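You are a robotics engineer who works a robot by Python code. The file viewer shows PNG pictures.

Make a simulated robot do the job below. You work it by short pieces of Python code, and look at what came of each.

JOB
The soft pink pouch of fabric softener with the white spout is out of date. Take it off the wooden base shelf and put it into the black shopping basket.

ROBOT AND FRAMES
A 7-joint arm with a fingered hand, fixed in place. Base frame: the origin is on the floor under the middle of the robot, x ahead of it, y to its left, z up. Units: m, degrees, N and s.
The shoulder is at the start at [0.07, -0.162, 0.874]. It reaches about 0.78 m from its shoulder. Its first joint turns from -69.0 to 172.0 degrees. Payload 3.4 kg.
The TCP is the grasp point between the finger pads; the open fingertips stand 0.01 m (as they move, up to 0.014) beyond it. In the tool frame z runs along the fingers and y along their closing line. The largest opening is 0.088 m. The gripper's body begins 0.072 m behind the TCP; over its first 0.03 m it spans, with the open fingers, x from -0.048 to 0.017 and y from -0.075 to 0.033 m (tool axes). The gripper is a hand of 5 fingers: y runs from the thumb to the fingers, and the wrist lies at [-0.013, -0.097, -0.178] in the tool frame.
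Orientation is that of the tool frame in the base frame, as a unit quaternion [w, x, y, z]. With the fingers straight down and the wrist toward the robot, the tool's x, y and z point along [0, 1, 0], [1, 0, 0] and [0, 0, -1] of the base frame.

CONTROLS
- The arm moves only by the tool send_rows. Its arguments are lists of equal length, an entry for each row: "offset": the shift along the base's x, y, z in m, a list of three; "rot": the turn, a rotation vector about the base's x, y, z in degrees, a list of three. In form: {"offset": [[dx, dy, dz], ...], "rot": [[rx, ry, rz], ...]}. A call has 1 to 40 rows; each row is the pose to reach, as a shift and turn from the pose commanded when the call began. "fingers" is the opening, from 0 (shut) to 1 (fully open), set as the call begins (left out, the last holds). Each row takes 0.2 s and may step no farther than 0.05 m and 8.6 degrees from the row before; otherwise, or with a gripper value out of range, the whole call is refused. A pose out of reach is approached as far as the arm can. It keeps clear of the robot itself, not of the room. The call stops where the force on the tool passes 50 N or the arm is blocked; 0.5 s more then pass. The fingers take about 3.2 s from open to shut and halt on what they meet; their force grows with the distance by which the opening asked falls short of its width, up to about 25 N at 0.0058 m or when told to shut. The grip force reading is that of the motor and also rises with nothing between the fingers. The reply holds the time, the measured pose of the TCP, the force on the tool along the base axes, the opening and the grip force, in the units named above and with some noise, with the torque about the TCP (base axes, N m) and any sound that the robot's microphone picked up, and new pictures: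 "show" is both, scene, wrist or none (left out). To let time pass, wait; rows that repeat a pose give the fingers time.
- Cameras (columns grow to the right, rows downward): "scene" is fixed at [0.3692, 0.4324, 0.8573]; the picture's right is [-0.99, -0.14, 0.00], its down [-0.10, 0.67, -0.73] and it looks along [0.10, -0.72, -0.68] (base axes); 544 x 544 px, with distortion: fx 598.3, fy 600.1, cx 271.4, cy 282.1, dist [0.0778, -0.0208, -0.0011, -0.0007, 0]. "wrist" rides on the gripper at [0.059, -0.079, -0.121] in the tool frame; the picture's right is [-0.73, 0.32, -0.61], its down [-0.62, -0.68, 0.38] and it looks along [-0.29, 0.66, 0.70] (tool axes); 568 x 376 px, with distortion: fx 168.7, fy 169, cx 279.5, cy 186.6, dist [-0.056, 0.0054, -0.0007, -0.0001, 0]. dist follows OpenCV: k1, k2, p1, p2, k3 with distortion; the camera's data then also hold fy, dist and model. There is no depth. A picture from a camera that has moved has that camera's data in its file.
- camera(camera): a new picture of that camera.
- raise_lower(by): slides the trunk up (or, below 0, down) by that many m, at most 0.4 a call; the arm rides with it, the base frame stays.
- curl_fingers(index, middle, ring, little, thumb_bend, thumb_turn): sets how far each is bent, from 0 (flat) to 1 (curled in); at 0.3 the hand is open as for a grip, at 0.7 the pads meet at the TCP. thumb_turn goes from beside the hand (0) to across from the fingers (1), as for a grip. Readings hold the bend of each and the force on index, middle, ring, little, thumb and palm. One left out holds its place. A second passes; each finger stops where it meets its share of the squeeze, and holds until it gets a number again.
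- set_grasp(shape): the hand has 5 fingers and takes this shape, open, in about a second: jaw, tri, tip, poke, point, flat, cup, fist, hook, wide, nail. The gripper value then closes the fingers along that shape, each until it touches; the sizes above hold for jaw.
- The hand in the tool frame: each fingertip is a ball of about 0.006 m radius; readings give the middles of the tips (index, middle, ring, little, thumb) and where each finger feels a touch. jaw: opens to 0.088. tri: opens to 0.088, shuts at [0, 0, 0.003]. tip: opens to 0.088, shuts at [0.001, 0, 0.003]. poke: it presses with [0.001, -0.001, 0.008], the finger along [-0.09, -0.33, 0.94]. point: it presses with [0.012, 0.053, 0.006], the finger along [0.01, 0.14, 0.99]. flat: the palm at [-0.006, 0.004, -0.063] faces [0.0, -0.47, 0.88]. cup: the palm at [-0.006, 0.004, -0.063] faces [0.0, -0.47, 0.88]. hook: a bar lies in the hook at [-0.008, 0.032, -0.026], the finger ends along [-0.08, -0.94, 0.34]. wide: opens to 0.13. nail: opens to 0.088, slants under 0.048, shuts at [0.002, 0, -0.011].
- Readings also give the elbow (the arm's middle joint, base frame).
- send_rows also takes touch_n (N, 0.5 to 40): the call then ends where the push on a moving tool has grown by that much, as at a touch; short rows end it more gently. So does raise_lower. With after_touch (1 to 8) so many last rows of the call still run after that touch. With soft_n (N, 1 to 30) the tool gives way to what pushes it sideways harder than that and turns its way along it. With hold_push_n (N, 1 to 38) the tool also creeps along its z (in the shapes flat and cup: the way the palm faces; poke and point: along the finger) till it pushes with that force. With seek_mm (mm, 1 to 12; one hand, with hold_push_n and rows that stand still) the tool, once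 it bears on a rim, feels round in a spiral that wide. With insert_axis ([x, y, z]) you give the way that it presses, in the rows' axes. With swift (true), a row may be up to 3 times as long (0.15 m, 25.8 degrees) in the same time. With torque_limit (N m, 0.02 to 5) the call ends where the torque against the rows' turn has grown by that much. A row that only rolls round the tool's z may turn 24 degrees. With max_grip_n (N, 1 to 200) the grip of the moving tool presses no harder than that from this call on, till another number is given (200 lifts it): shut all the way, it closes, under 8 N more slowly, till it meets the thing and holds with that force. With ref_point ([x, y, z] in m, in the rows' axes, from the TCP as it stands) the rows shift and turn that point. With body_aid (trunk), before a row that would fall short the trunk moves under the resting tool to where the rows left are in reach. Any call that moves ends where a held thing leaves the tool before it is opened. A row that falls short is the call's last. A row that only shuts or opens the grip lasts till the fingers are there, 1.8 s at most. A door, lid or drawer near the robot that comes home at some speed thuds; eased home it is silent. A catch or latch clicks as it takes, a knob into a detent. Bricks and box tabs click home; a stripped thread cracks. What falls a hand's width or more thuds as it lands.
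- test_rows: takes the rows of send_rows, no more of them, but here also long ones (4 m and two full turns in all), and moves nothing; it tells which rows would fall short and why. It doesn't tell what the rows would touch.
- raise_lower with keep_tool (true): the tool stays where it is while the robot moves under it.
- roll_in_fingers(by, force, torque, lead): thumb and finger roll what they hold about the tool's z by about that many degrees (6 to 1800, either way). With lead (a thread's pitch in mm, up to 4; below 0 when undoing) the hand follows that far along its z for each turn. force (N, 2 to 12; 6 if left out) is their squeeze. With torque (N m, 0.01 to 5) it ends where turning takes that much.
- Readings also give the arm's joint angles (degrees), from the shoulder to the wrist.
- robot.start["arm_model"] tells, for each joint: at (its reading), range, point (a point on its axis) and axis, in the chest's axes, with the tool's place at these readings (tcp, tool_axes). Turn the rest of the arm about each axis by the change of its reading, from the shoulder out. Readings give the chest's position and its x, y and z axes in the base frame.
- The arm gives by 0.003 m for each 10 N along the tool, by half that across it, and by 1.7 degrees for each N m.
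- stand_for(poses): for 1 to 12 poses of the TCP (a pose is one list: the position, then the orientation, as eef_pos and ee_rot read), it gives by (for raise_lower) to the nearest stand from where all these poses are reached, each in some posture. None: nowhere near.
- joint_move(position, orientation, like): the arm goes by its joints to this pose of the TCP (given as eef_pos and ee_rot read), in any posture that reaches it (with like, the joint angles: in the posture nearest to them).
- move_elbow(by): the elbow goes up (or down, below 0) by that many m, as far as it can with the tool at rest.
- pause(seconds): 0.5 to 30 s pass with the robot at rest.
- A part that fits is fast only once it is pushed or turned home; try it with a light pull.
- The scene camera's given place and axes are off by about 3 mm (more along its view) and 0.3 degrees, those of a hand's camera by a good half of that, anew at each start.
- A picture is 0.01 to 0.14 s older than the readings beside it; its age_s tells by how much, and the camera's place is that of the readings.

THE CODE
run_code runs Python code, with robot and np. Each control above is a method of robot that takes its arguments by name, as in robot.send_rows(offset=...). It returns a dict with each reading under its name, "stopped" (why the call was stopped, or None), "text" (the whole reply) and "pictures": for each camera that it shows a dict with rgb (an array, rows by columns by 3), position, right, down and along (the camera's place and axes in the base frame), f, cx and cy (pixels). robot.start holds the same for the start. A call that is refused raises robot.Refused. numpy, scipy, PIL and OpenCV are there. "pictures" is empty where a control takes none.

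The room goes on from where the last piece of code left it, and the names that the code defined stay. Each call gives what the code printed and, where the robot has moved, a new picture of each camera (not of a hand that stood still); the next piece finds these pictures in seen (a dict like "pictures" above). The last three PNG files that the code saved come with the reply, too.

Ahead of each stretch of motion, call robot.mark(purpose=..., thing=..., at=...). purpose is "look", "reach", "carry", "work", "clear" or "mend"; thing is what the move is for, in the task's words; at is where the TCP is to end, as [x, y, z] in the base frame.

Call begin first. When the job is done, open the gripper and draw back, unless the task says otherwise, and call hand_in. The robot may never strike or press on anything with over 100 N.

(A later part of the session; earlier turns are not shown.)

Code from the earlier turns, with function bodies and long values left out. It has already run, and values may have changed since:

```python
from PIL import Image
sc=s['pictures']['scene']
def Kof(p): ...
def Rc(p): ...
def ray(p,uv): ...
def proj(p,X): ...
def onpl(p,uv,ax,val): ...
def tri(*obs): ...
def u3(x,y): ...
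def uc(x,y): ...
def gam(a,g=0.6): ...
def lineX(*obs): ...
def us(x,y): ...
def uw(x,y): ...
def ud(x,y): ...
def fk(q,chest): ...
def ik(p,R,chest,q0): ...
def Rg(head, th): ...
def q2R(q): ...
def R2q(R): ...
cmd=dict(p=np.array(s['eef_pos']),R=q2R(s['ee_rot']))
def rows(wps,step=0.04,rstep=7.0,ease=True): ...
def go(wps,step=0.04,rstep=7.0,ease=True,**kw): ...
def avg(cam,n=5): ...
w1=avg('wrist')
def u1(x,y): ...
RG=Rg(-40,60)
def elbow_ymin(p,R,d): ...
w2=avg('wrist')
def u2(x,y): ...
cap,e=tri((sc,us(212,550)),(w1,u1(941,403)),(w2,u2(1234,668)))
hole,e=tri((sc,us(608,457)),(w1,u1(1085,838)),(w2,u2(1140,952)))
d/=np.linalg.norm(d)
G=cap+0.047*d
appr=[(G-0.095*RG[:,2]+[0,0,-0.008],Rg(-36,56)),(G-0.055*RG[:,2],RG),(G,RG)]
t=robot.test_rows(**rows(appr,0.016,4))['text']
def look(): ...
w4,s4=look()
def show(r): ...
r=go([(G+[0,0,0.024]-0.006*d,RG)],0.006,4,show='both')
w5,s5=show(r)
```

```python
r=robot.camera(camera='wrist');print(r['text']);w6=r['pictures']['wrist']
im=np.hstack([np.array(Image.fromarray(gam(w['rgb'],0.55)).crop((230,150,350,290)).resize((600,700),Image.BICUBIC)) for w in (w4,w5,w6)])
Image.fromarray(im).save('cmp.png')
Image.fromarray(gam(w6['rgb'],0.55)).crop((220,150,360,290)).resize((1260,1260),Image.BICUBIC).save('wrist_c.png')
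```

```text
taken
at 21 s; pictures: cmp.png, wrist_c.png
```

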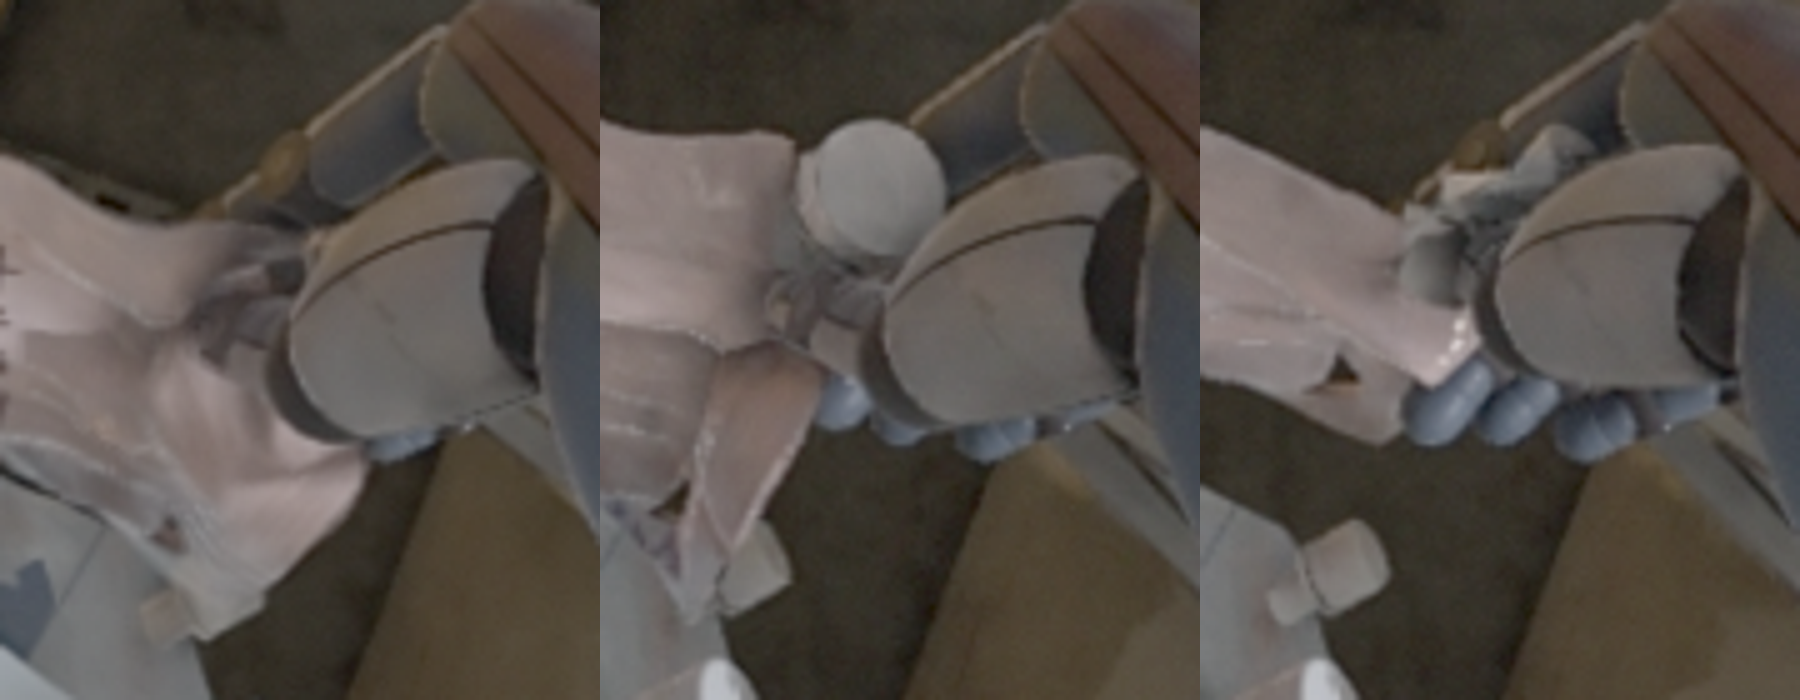

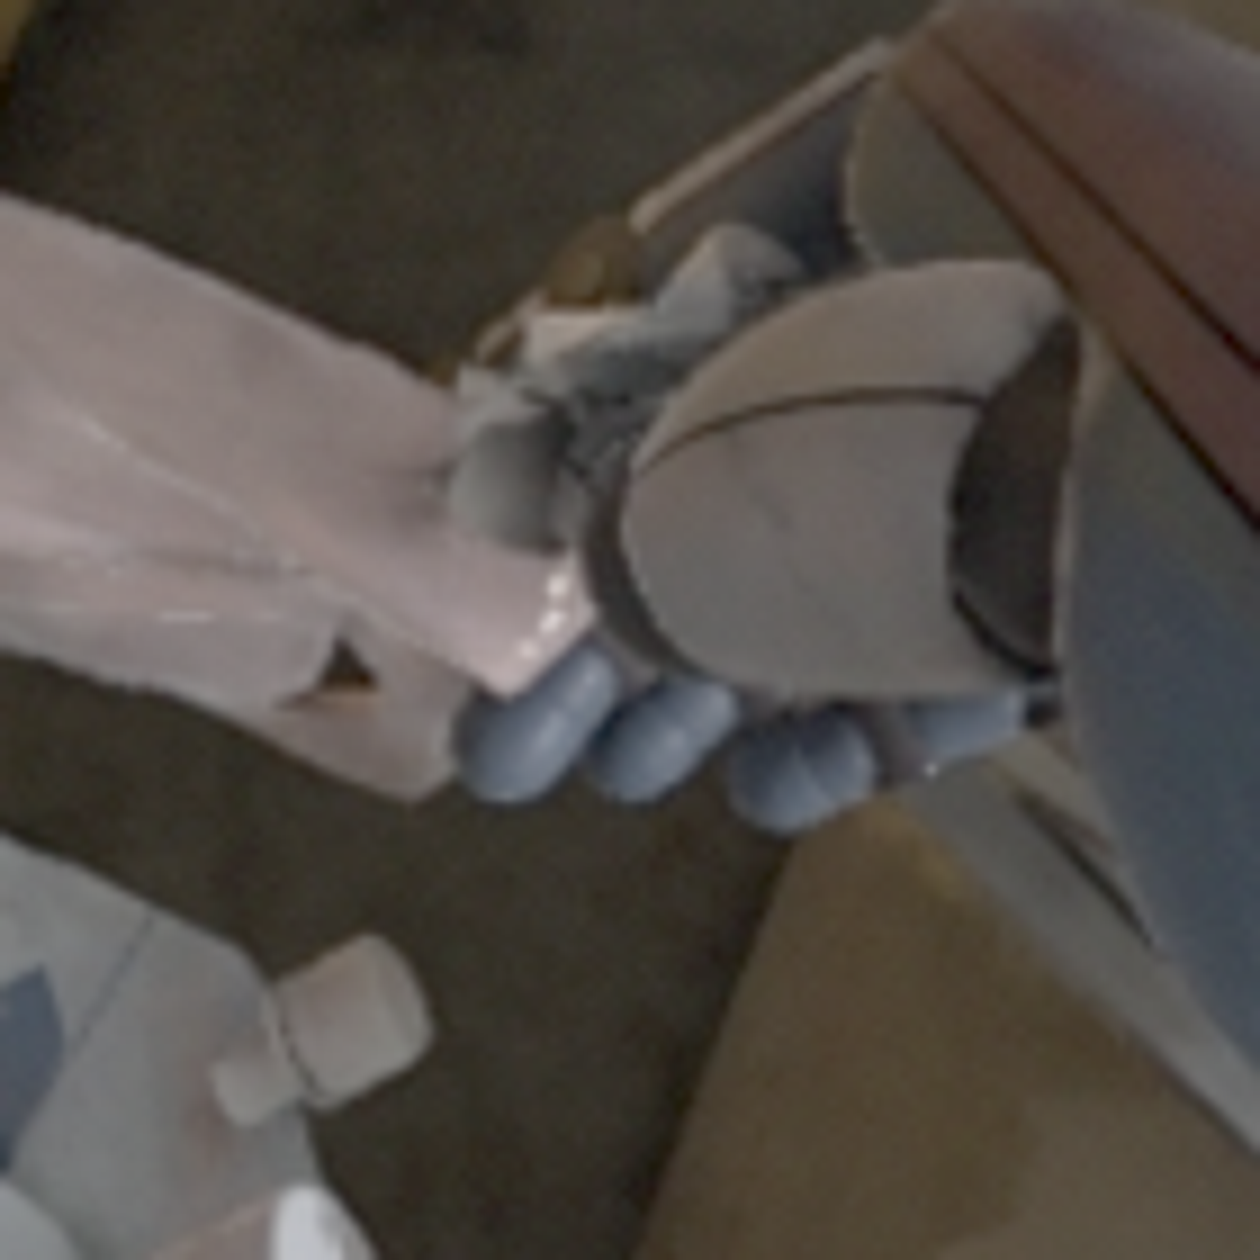

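```python
r=robot.pause(seconds=0.5);print(r['text'])
w7=robot.camera(camera='wrist')['pictures']['wrist'];s7=robot.camera(camera='scene')['pictures']['scene']
show(dict(pictures=dict(wrist=w7,scene=s7)))
```

```text
t: 24.6
eef_pos: [0.4726, -0.5566, 0.3685]
ee_rot: [0.211, 0.783, 0.368, -0.454]
force: [-0.6, 0.5, -3.0]
mean force: [0.45, 0.39, -3.57]
wrist_torque: [-0.03, -0.05, -0.04]
width: 0.0001
grip_force: 25.5
shape: jaw
bend: [0.62, 0.79, 0.72, 0.72, 0.78, 1.0]
finger forces: [0.0, 0.0, 0.0, 0.0, 0.0, 0.1]
fingertips: [[0.0084, 0.0097, 0.0044], [-0.0083, -0.0183, -0.0049], [-0.0232, -0.0022, -0.0003], [-0.0347, 0.0001, -0.0101], [0.0, 0.0135, -0.0061]]
joint angles: [84.9, 48.7, -132.0, 63.0, 43.1, -79.1, 59.9]
elbow: [0.2867, -0.3798, 0.6354]
trunk travel left (down, up): [-0.16, 0.78]
chest position: [0.0003, -0.0024, 0.6729]
chest axes: [[1.0, 0.0, -0.0013], [0.0, 1.0, 0.0027], [0.0013, -0.0027, 1.0]]
at 25 s; pictures: scene, wrist, wrist_c.png, scene_c.png
```

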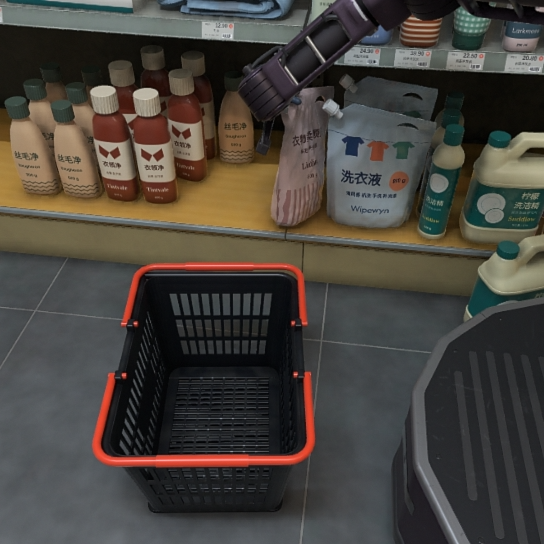

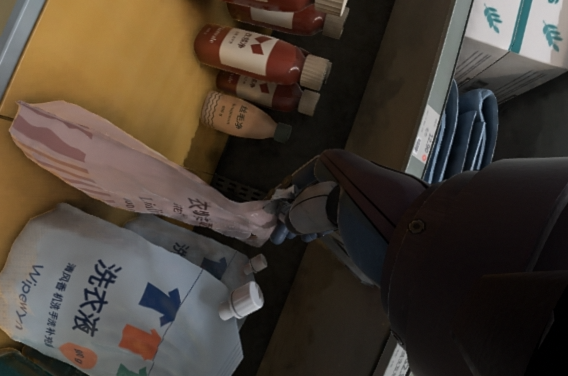

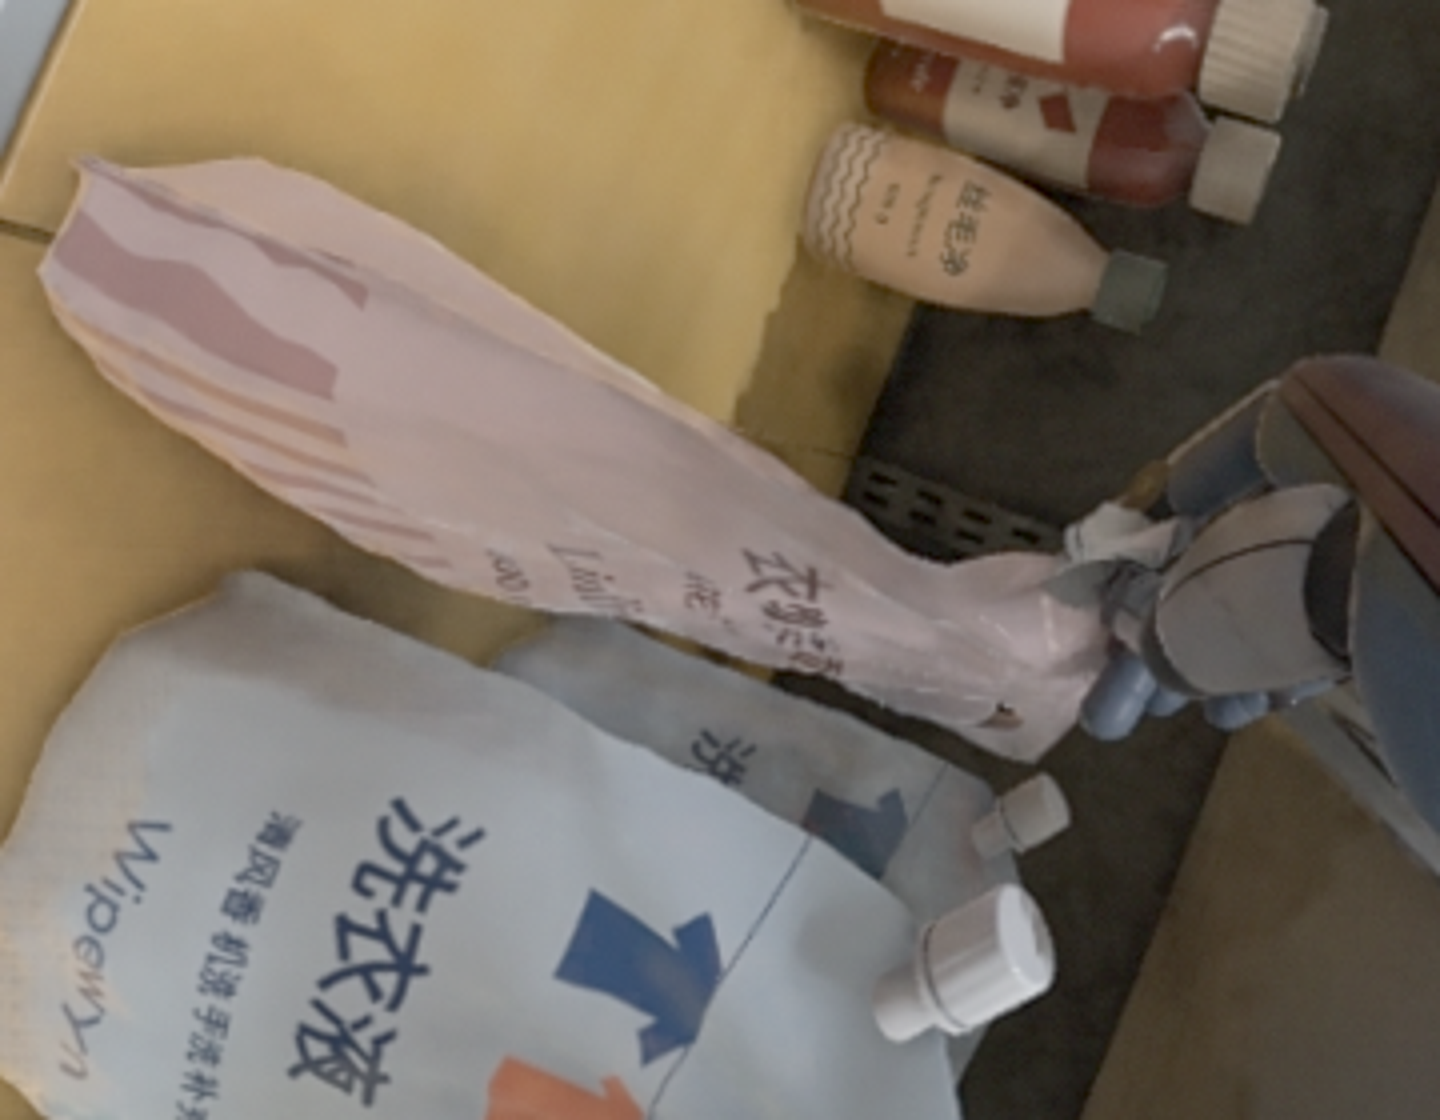

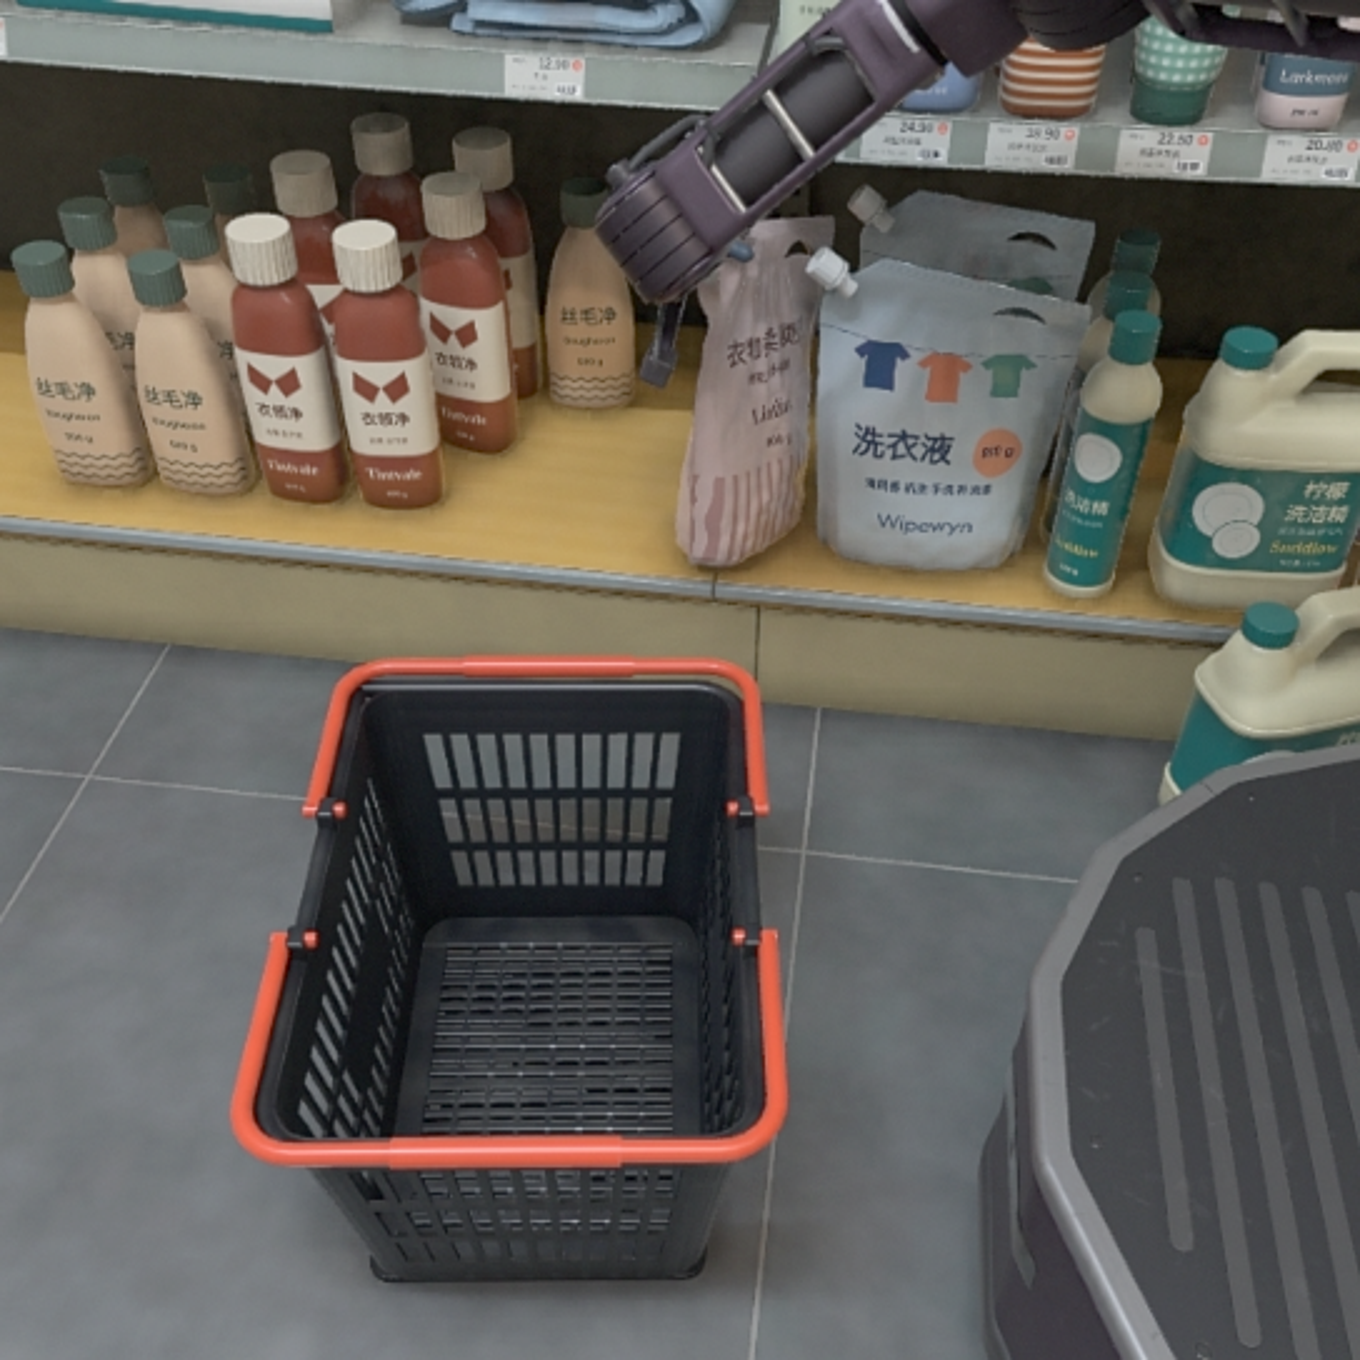

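```python
P=np.array([0.488,-0.520,0.357])
robot.mark(purpose='mend',thing='soft pink pouch of fabric softener',at=P.tolist())
r=go([(P,Rg(-34,60))],0.010,3,show='both')
wa,sa=r['pictures']['wrist'],r['pictures']['scene']
r=robot.send_rows(offset=[[0,0,0]],rot=[[0,0,0]],fingers=0.8,show='both');print(r['text'])
w8,s8=show(r)
Image.fromarray(np.hstack([gam(wa['rgb'][:,:400],0.6),gam(sa['rgb'][:376,150:450],0.7)])).resize((1400,752),Image.BICUBIC).save('cmp.png')
```

```text
t: 27.4
eef_pos: [0.4879, -0.5208, 0.3581]
ee_rot: [0.234, 0.765, 0.405, -0.442]
force: [0.3, -0.3, -3.3]
wrist_torque: [0.02, 0.0, -0.01]
width: 0.0001
grip_force: 24.4
shape: jaw
bend: [0.61, 0.78, 0.72, 0.72, 0.75, 1.0]
finger forces: [0.1, 0.1, 0.0, 0.1, 0.0, 0.1]
fingertips: [[0.0094, 0.0102, 0.0053], [-0.0079, -0.0169, -0.0061], [-0.0232, -0.0022, -0.0003], [-0.0347, 0.0001, -0.0101], [-0.0029, 0.0095, -0.0032]]
joint angles: [84.6, 46.8, -131.5, 68.4, 39.7, -80.7, 62.4]
elbow: [0.2952, -0.3696, 0.6332]
joints allow a turn about the tool's z of: [10.0, -80.0]
trunk travel left (down, up): [-0.16, 0.78]
chest position: [0.0003, -0.0023, 0.6729]
chest axes: [[1.0, -0.0001, -0.0012], [0.0001, 1.0, 0.0026], [0.0012, -0.0026, 1.0]]
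t: 28.9
eef_pos: [0.4877, -0.5208, 0.3579]
ee_rot: [0.234, 0.765, 0.405, -0.442]
force: [0.4, -0.4, -0.5]
mean force: [0.02, 0.37, -0.56]
wrist_torque: [-0.02, 0.0, 0.01]
width: 0.0715
grip_force: 0.0
shape: jaw
bend: [0.38, 0.38, 0.38, 0.39, 0.38, 0.98]
finger forces: [0.0, 0.0, 0.0, 0.0, 0.0, 0.0]
fingertips: [[0.0048, 0.0419, 0.0028], [-0.0092, 0.0412, 0.0028], [-0.0229, 0.0418, 0.0], [-0.0351, 0.0406, -0.0128], [-0.0002, -0.0432, 0.0031]]
joint angles: [84.5, 46.8, -131.4, 68.3, 39.7, -80.7, 62.5]
elbow: [0.2949, -0.3694, 0.6324]
joints allow a turn about the tool's z of: [10.0, -80.0]
trunk travel left (down, up): [-0.16, 0.78]
chest position: [0.0001, -0.0021, 0.6729]
chest axes: [[1.0, 0.0, -0.0009], [0.0, 1.0, 0.0022], [0.0009, -0.0022, 1.0]]
at 29 s; pictures: scene, wrist, wrist_c.png, scene_c.png, cmp.png
```

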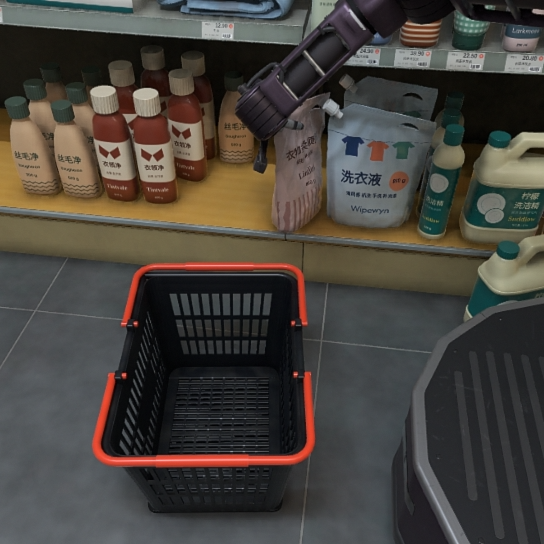

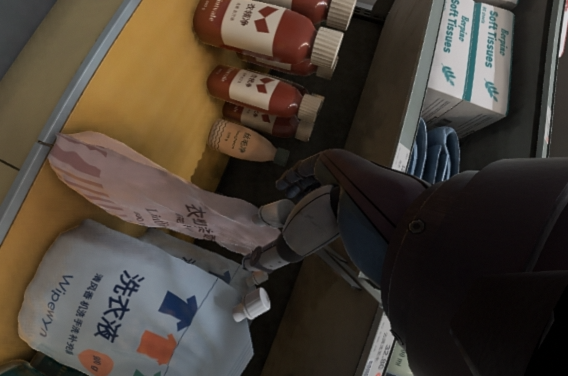

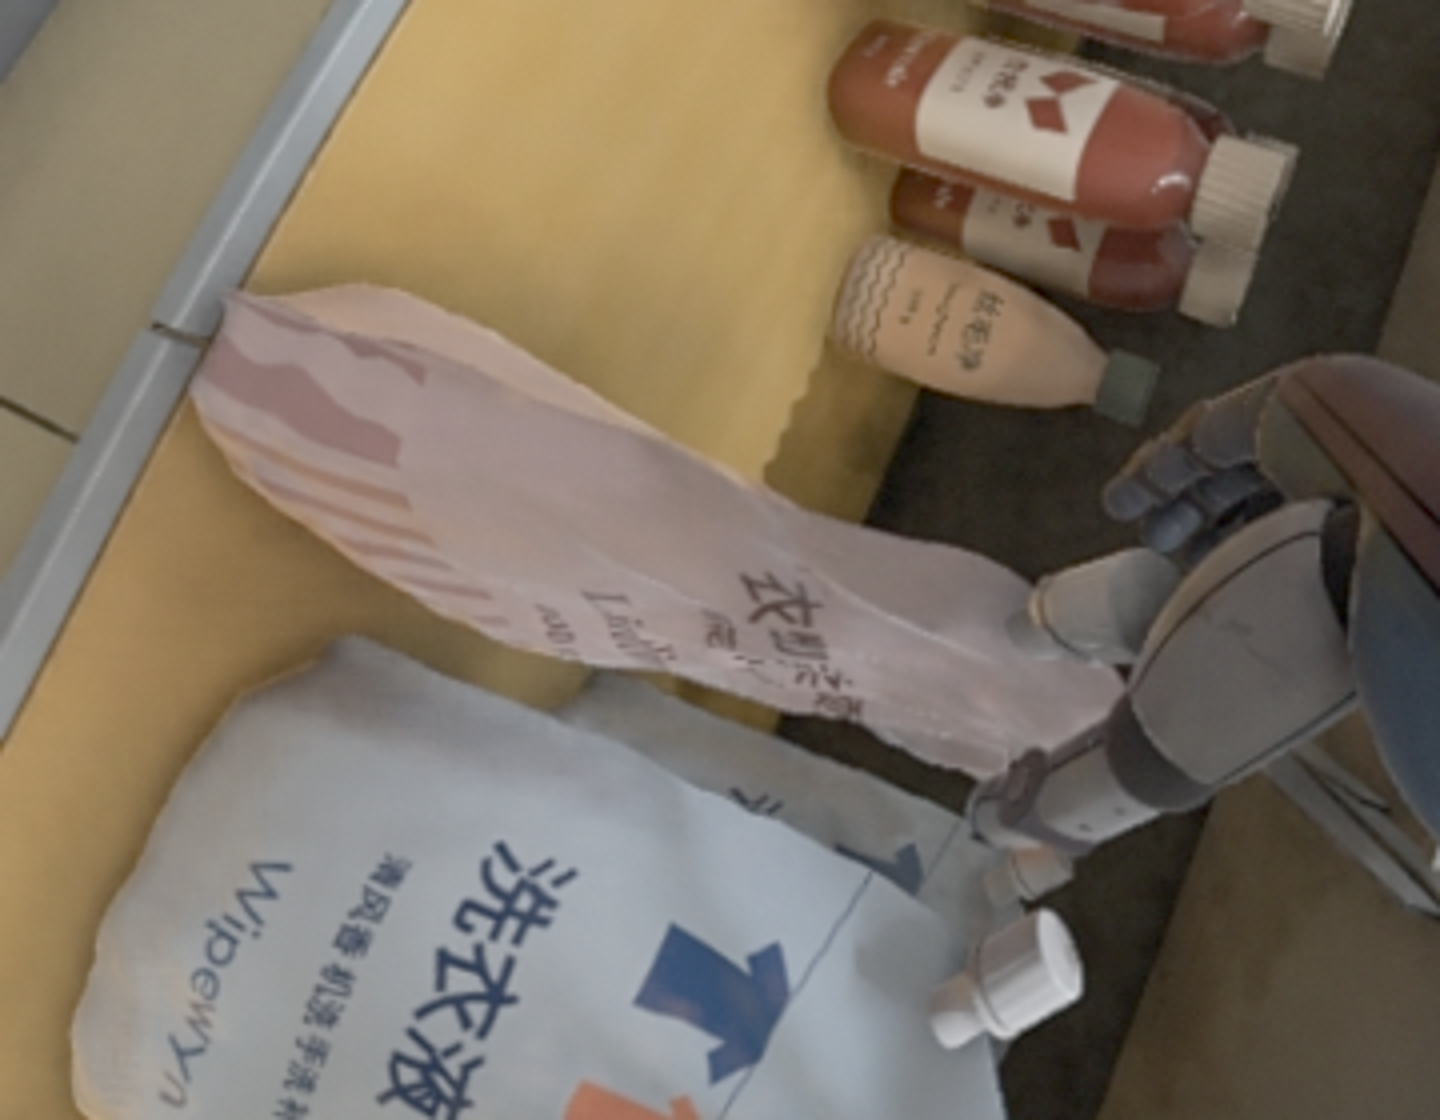

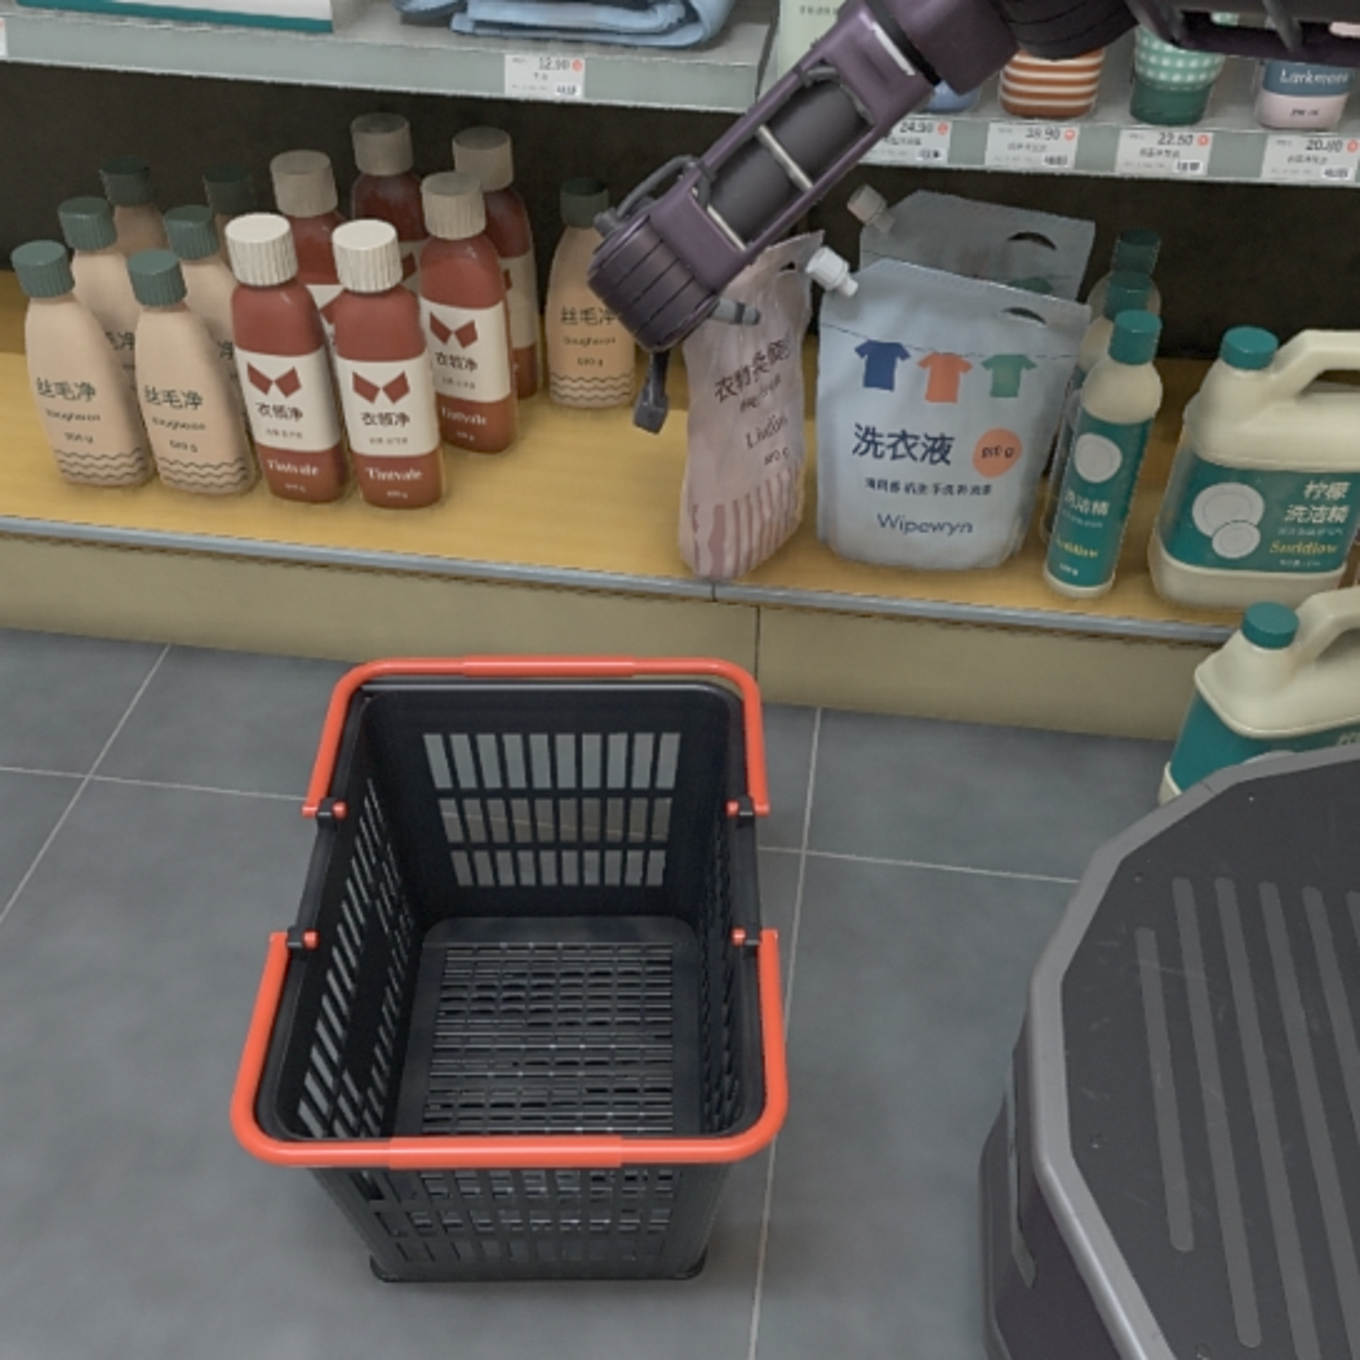

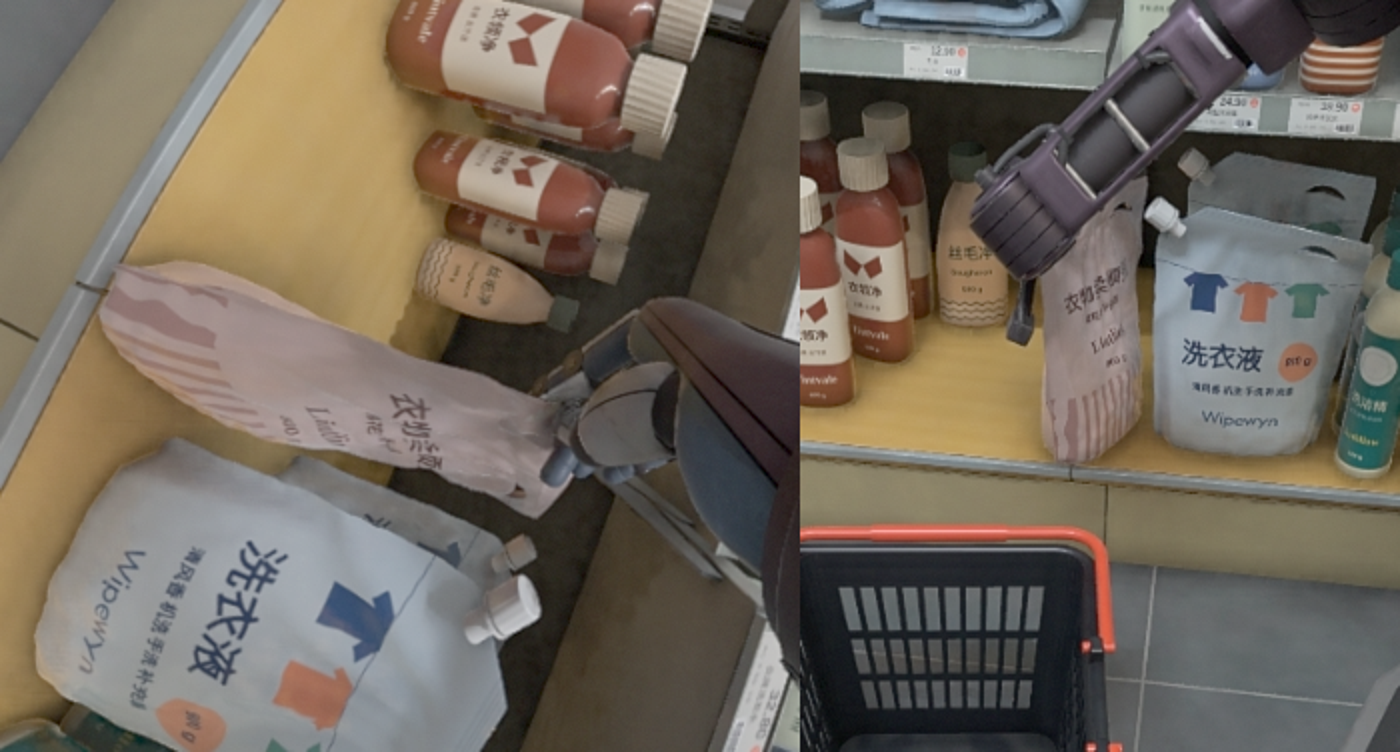

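```python
w9=avg('wrist',4);s9=avg('scene',4)
Image.fromarray(gam(w9['rgb'],0.6)).crop((30,110,330,300)).resize((1800,1140),Image.BICUBIC).save('wrist_c.png')
Image.fromarray(gam(s9['rgb'],0.6)).crop((250,70,360,250)).resize((880,1440),Image.BICUBIC).save('scene_c.png')
```

```text
at 30 s; pictures: wrist_c.png, scene_c.png
```

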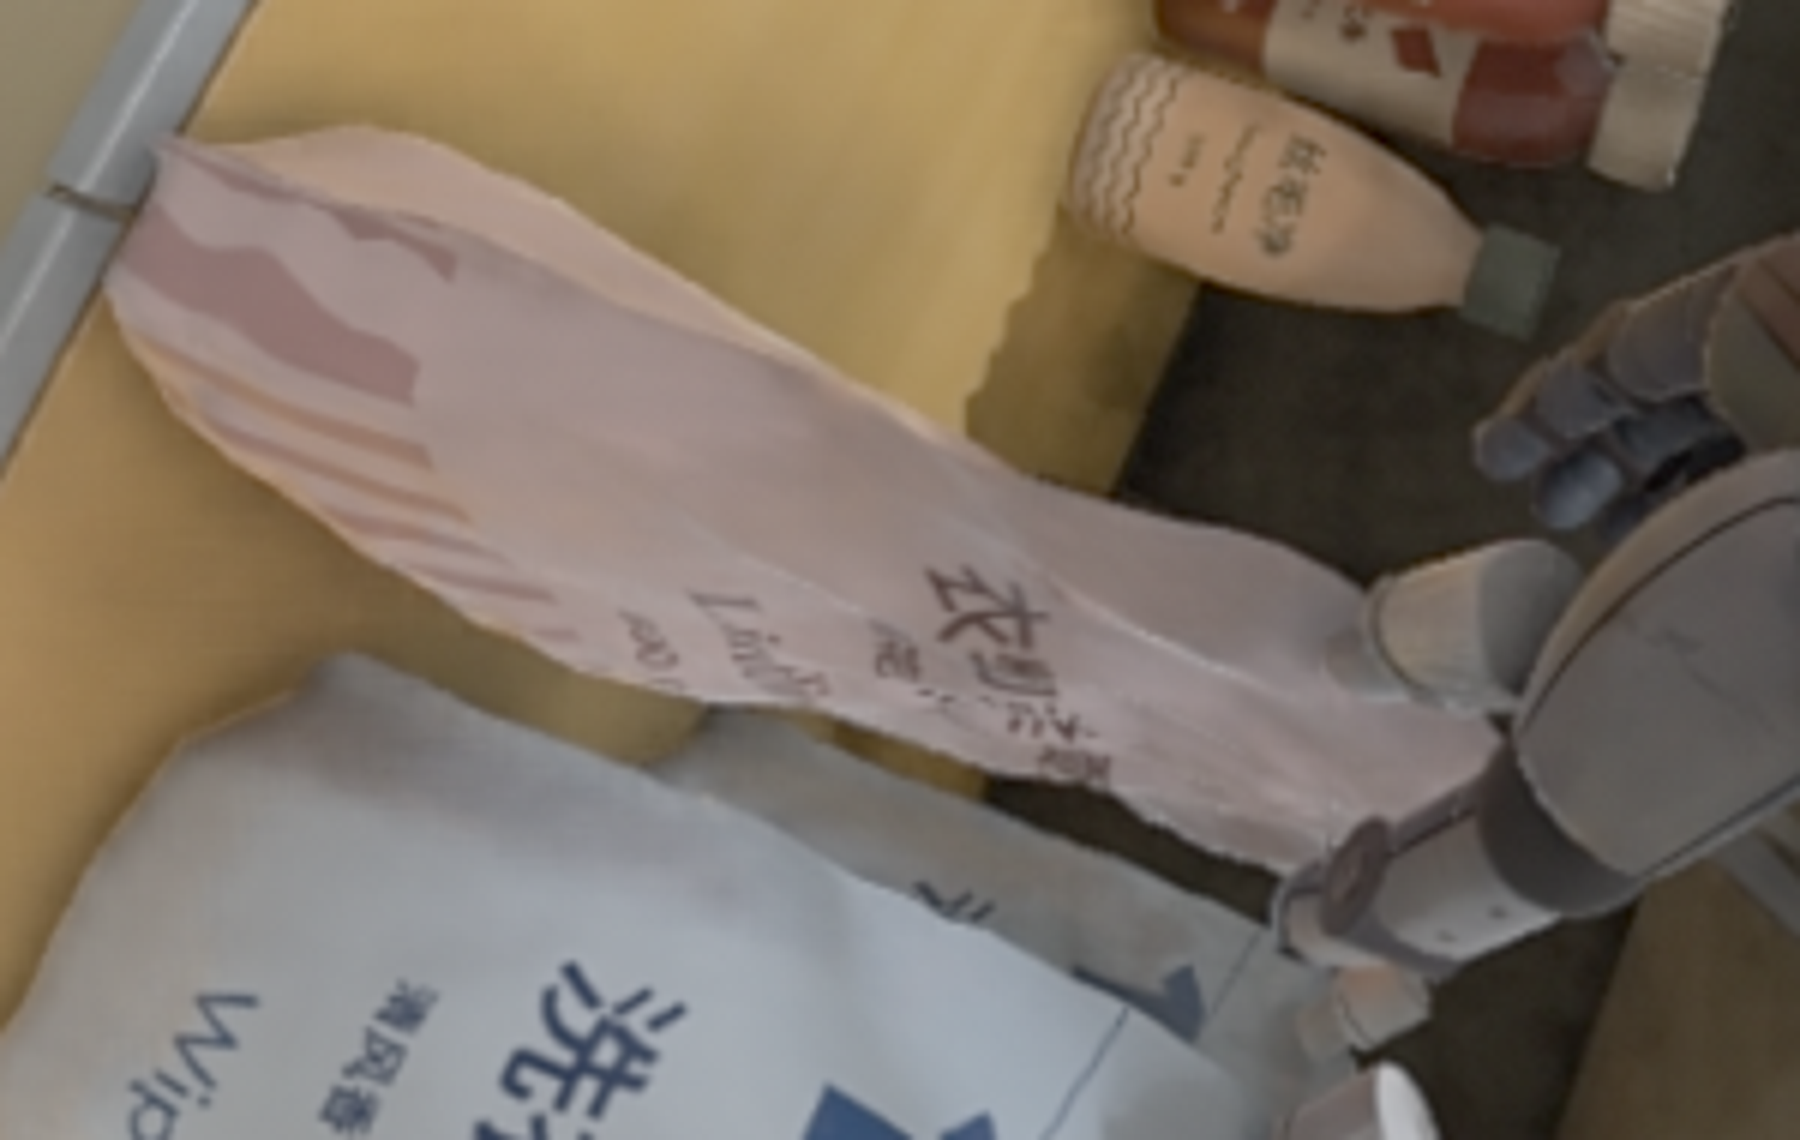

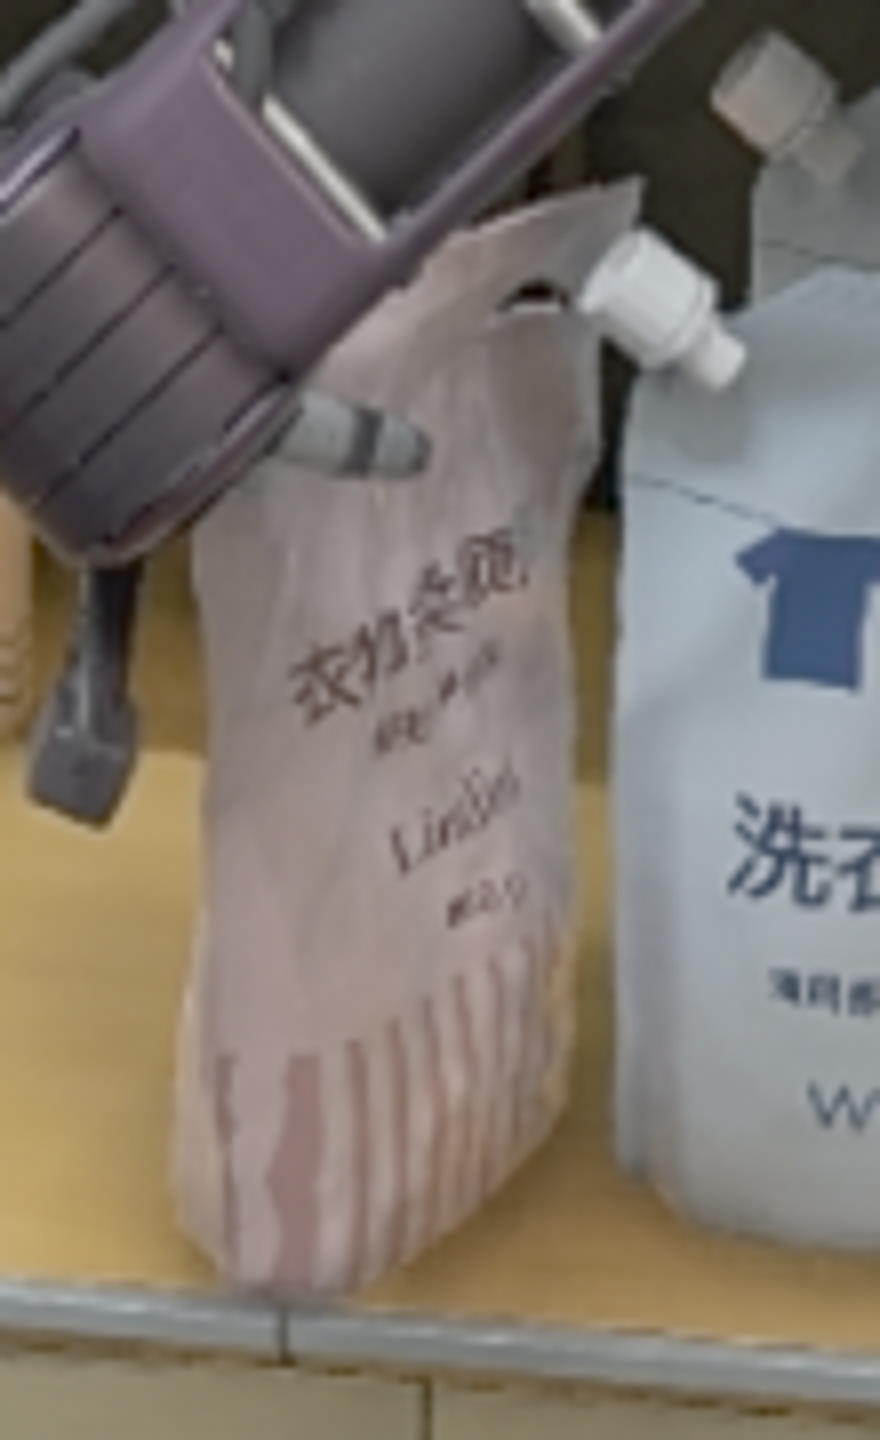

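```python
def a9(x,y): return (250+(x+.5)/8-.5,70+(y+.5)/8-.5)
def b9(x,y): return (30+(x+.5)/6-.5,110+(y+.5)/6-.5)
pts={}
for n,(a,b) in dict(corner=((228,1285),(157,140)),seamtop=((222,1057),(455,265)),stripe=((303,1056),(415,380)),stripe2=((352,1042),(430,457)),L=((405,872),(697,600)),n=((512,785),(820,692)),yi=((325,685),(980,607)),shun=((490,565),(1075,768)),e8=((455,912),(635,622)),shoulder=((195,545),(1250,537))).items():
    pts[n],e=tri((s9,a9(*a)),(w9,b9(*b)));print(n,pts[n],e)
for z in (0.36,0.367,0.375): print('far top',onpl(s9,a9(640,178),2,z),'hole',onpl(s9,a9(537,295),2,z-0.017))
print('base',[onpl(s9,a9(*uv),2,0.125) for uv in [(360,1288),(450,1220),(562,1115)]])
print('back side',[onpl(w9,b9(380,128),2,z) for z in (0.13,0.145,0.16)],[onpl(s9,a9(178,1215),2,z) for z in (0.13,0.145,0.16)])
print('neck',onpl(w9,b9(1350,660),2,0.344),'cap',onpl(w9,b9(1540,610),2,0.366))
o,dd=ray(w9,b9(1540,610));print([o+dd*t for t in (0.11,0.12,0.13,0.14)])
o,dd=ray(w9,b9(1350,660));print([o+dd*t for t in (0.13,0.14,0.15,0.16)])
for h in (-25,-30):
    n_=np.array([np.cos(np.radians(h)),np.sin(np.radians(h)),0]);s_=np.array([n_[1],-n_[0],0])
    print(h,{k:(round((v-pts['corner'])@s_,3),round((v-pts['corner'])@n_,3),round(v[2],3)) for k,v in pts.items()})
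```

```text
corner [ 0.4872 -0.495   0.1283] [0.0024, 0.0024]
seamtop [ 0.4884 -0.4928  0.1984] [0.0031, 0.0031]
stripe [ 0.4699 -0.4933  0.2005] [0.0026, 0.0026]
stripe2 [ 0.4591 -0.4985  0.2022] [0.0027, 0.0027]
L [ 0.4505 -0.5159  0.2395] [0.0027, 0.0027]
n [ 0.4303 -0.5587  0.2377] [0.0023, 0.0023]
yi [ 0.4698 -0.4991  0.2956] [0.0012, 0.0012]
shun [ 0.4385 -0.5535  0.2966] [0.001, 0.001]
e8 [ 0.4394 -0.5265  0.2219] [0.0021, 0.0021]
shoulder [ 0.4948 -0.4809  0.3353] [0.002, 0.002]
far top [ 0.4128 -0.616   0.36  ] hole [ 0.4332 -0.5907  0.343 ]
far top [ 0.4122 -0.6013  0.367 ] hole [ 0.4323 -0.5767  0.35  ]
far top [ 0.4115 -0.5844  0.375 ] hole [ 0.4313 -0.5608  0.358 ]
base [array([ 0.4575, -0.5014,  0.125 ]), array([ 0.4383, -0.532 ,  0.125 ]), array([ 0.4142, -0.5802,  0.125 ])]
back side [array([ 0.5012, -0.5226,  0.13  ]), array([ 0.501 , -0.5127,  0.145 ]), array([ 0.5007, -0.5029,  0.16  ])] [array([ 0.5053, -0.5178,  0.13  ]), array([ 0.5025, -0.4982,  0.145 ]), array([ 0.4997, -0.4786,  0.16  ])]
neck [ 0.4802 -0.5196  0.344 ] cap [ 0.4985 -0.7532  0.366 ]
[array([ 0.4975, -0.4749,  0.3687]), array([ 0.4975, -0.4849,  0.3686]), array([ 0.4976, -0.4949,  0.3685]), array([ 0.4976, -0.5049,  0.3684])]
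[array([ 0.4832, -0.4924,  0.3485]), array([ 0.4821, -0.5022,  0.3469]), array([ 0.4811, -0.512 ,  0.3453]), array([ 0.48  , -0.5218,  0.3436])]
-25 {'corner': (np.float64(0.0), np.float64(0.0), np.float64(0.128)), 'seamtop': (np.float64(-0.003), np.float64(0.0), np.float64(0.198)), 'stripe': (np.float64(0.006), np.float64(-0.016), np.float64(0.2)), 'stripe2': (np.float64(0.015), np.float64(-0.024), np.float64(0.202)), 'L': (np.float64(0.034), np.float64(-0.024), np.float64(0.239)), 'n': (np.float64(0.082), np.float64(-0.025), np.float64(0.238)), 'yi': (np.float64(0.011), np.float64(-0.014), np.float64(0.296)), 'shun': (np.float64(0.074), np.float64(-0.019), np.float64(0.297)), 'e8': (np.float64(0.049), np.float64(-0.03), np.float64(0.222)), 'shoulder': (np.float64(-0.016), np.float64(0.001), np.float64(0.335))}
-30 {'corner': (np.float64(0.0), np.float64(0.0), np.float64(0.128)), 'seamtop': (np.float64(-0.003), np.float64(-0.0), np.float64(0.198)), 'stripe': (np.float64(0.007), np.float64(-0.016), np.float64(0.2)), 'stripe2': (np.float64(0.017), np.float64(-0.023), np.float64(0.202)), 'L': (np.float64(0.036), np.float64(-0.021), np.float64(0.239)), 'n': (np.float64(0.084), np.float64(-0.018), np.float64(0.238)), 'yi': (np.float64(0.012), np.float64(-0.013), np.float64(0.296)), 'shun': (np.float64(0.075), np.float64(-0.013), np.float64(0.297)), 'e8': (np.float64(0.051), np.float64(-0.026), np.float64(0.222)), 'shoulder': (np.float64(-0.016), np.float64(-0.0), np.float64(0.335))}
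at 30 s; pictures: none, as the robot has not moved
```

```python
h=-30;n_=np.array([np.cos(np.radians(h)),np.sin(np.radians(h)),0]);s_=np.array([n_[1],-n_[0],0])
def PP(s,z,n=0): return np.array([0.4872,-0.495,0])+s*s_+n*n_+[0,0,z]
G2=PP(0.044,0.262);RG2=Rg(-28,74)
wp=[(PP(0.010,0.325,0.002),Rg(-28,65)),(PP(0.016,0.275),Rg(-26,72)),(G2,RG2)]
t=robot.test_rows(**rows(wp,0.016,4))['text'];print(t,G2)
if t.startswith('every'):
    robot.mark(purpose='mend',thing='soft pink pouch of fabric softener',at=G2.round(3).tolist())
    r=go(wp,0.016,4,show='both');w10,s10=show(r)
```

```text
every row is in reach
fingertips at the last pose, as now bent (base frame): [[0.5, -0.554, 0.258], [0.499, -0.558, 0.271], [0.499, -0.559, 0.285], [0.503, -0.551, 0.3], [0.426, -0.517, 0.262]] [ 0.4652 -0.5331  0.262 ]
t: 32.1
eef_pos: [0.4647, -0.5325, 0.264]
ee_rot: [0.31, 0.685, 0.412, -0.515]
force: [-0.3, 0.2, -0.6]
wrist_torque: [-0.01, 0.0, 0.01]
width: 0.071
grip_force: 0.0
shape: jaw
bend: [0.38, 0.38, 0.38, 0.39, 0.37, 0.98]
finger forces: [0.0, 0.0, 0.0, 0.0, 0.1, 0.1]
fingertips: [[0.006, 0.0414, 0.0024], [-0.0092, 0.0412, 0.0028], [-0.0229, 0.0418, 0.0], [-0.0351, 0.0406, -0.0128], [0.0003, -0.0423, 0.003]]
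joint angles: [61.4, 35.2, -129.2, 43.8, 30.3, -75.1, 63.4]
elbow: [0.2934, -0.3212, 0.5318]
joints allow a turn about the tool's z of: [20.0, -70.0]
trunk travel left (down, up): [-0.16, 0.78]
chest position: [-0.0, -0.0019, 0.6731]
chest axes: [[1.0, 0.0, -0.0008], [0.0, 1.0, 0.002], [0.0008, -0.002, 1.0]]
at 32 s; pictures: scene, wrist, wrist_c.png, scene_c.png
```

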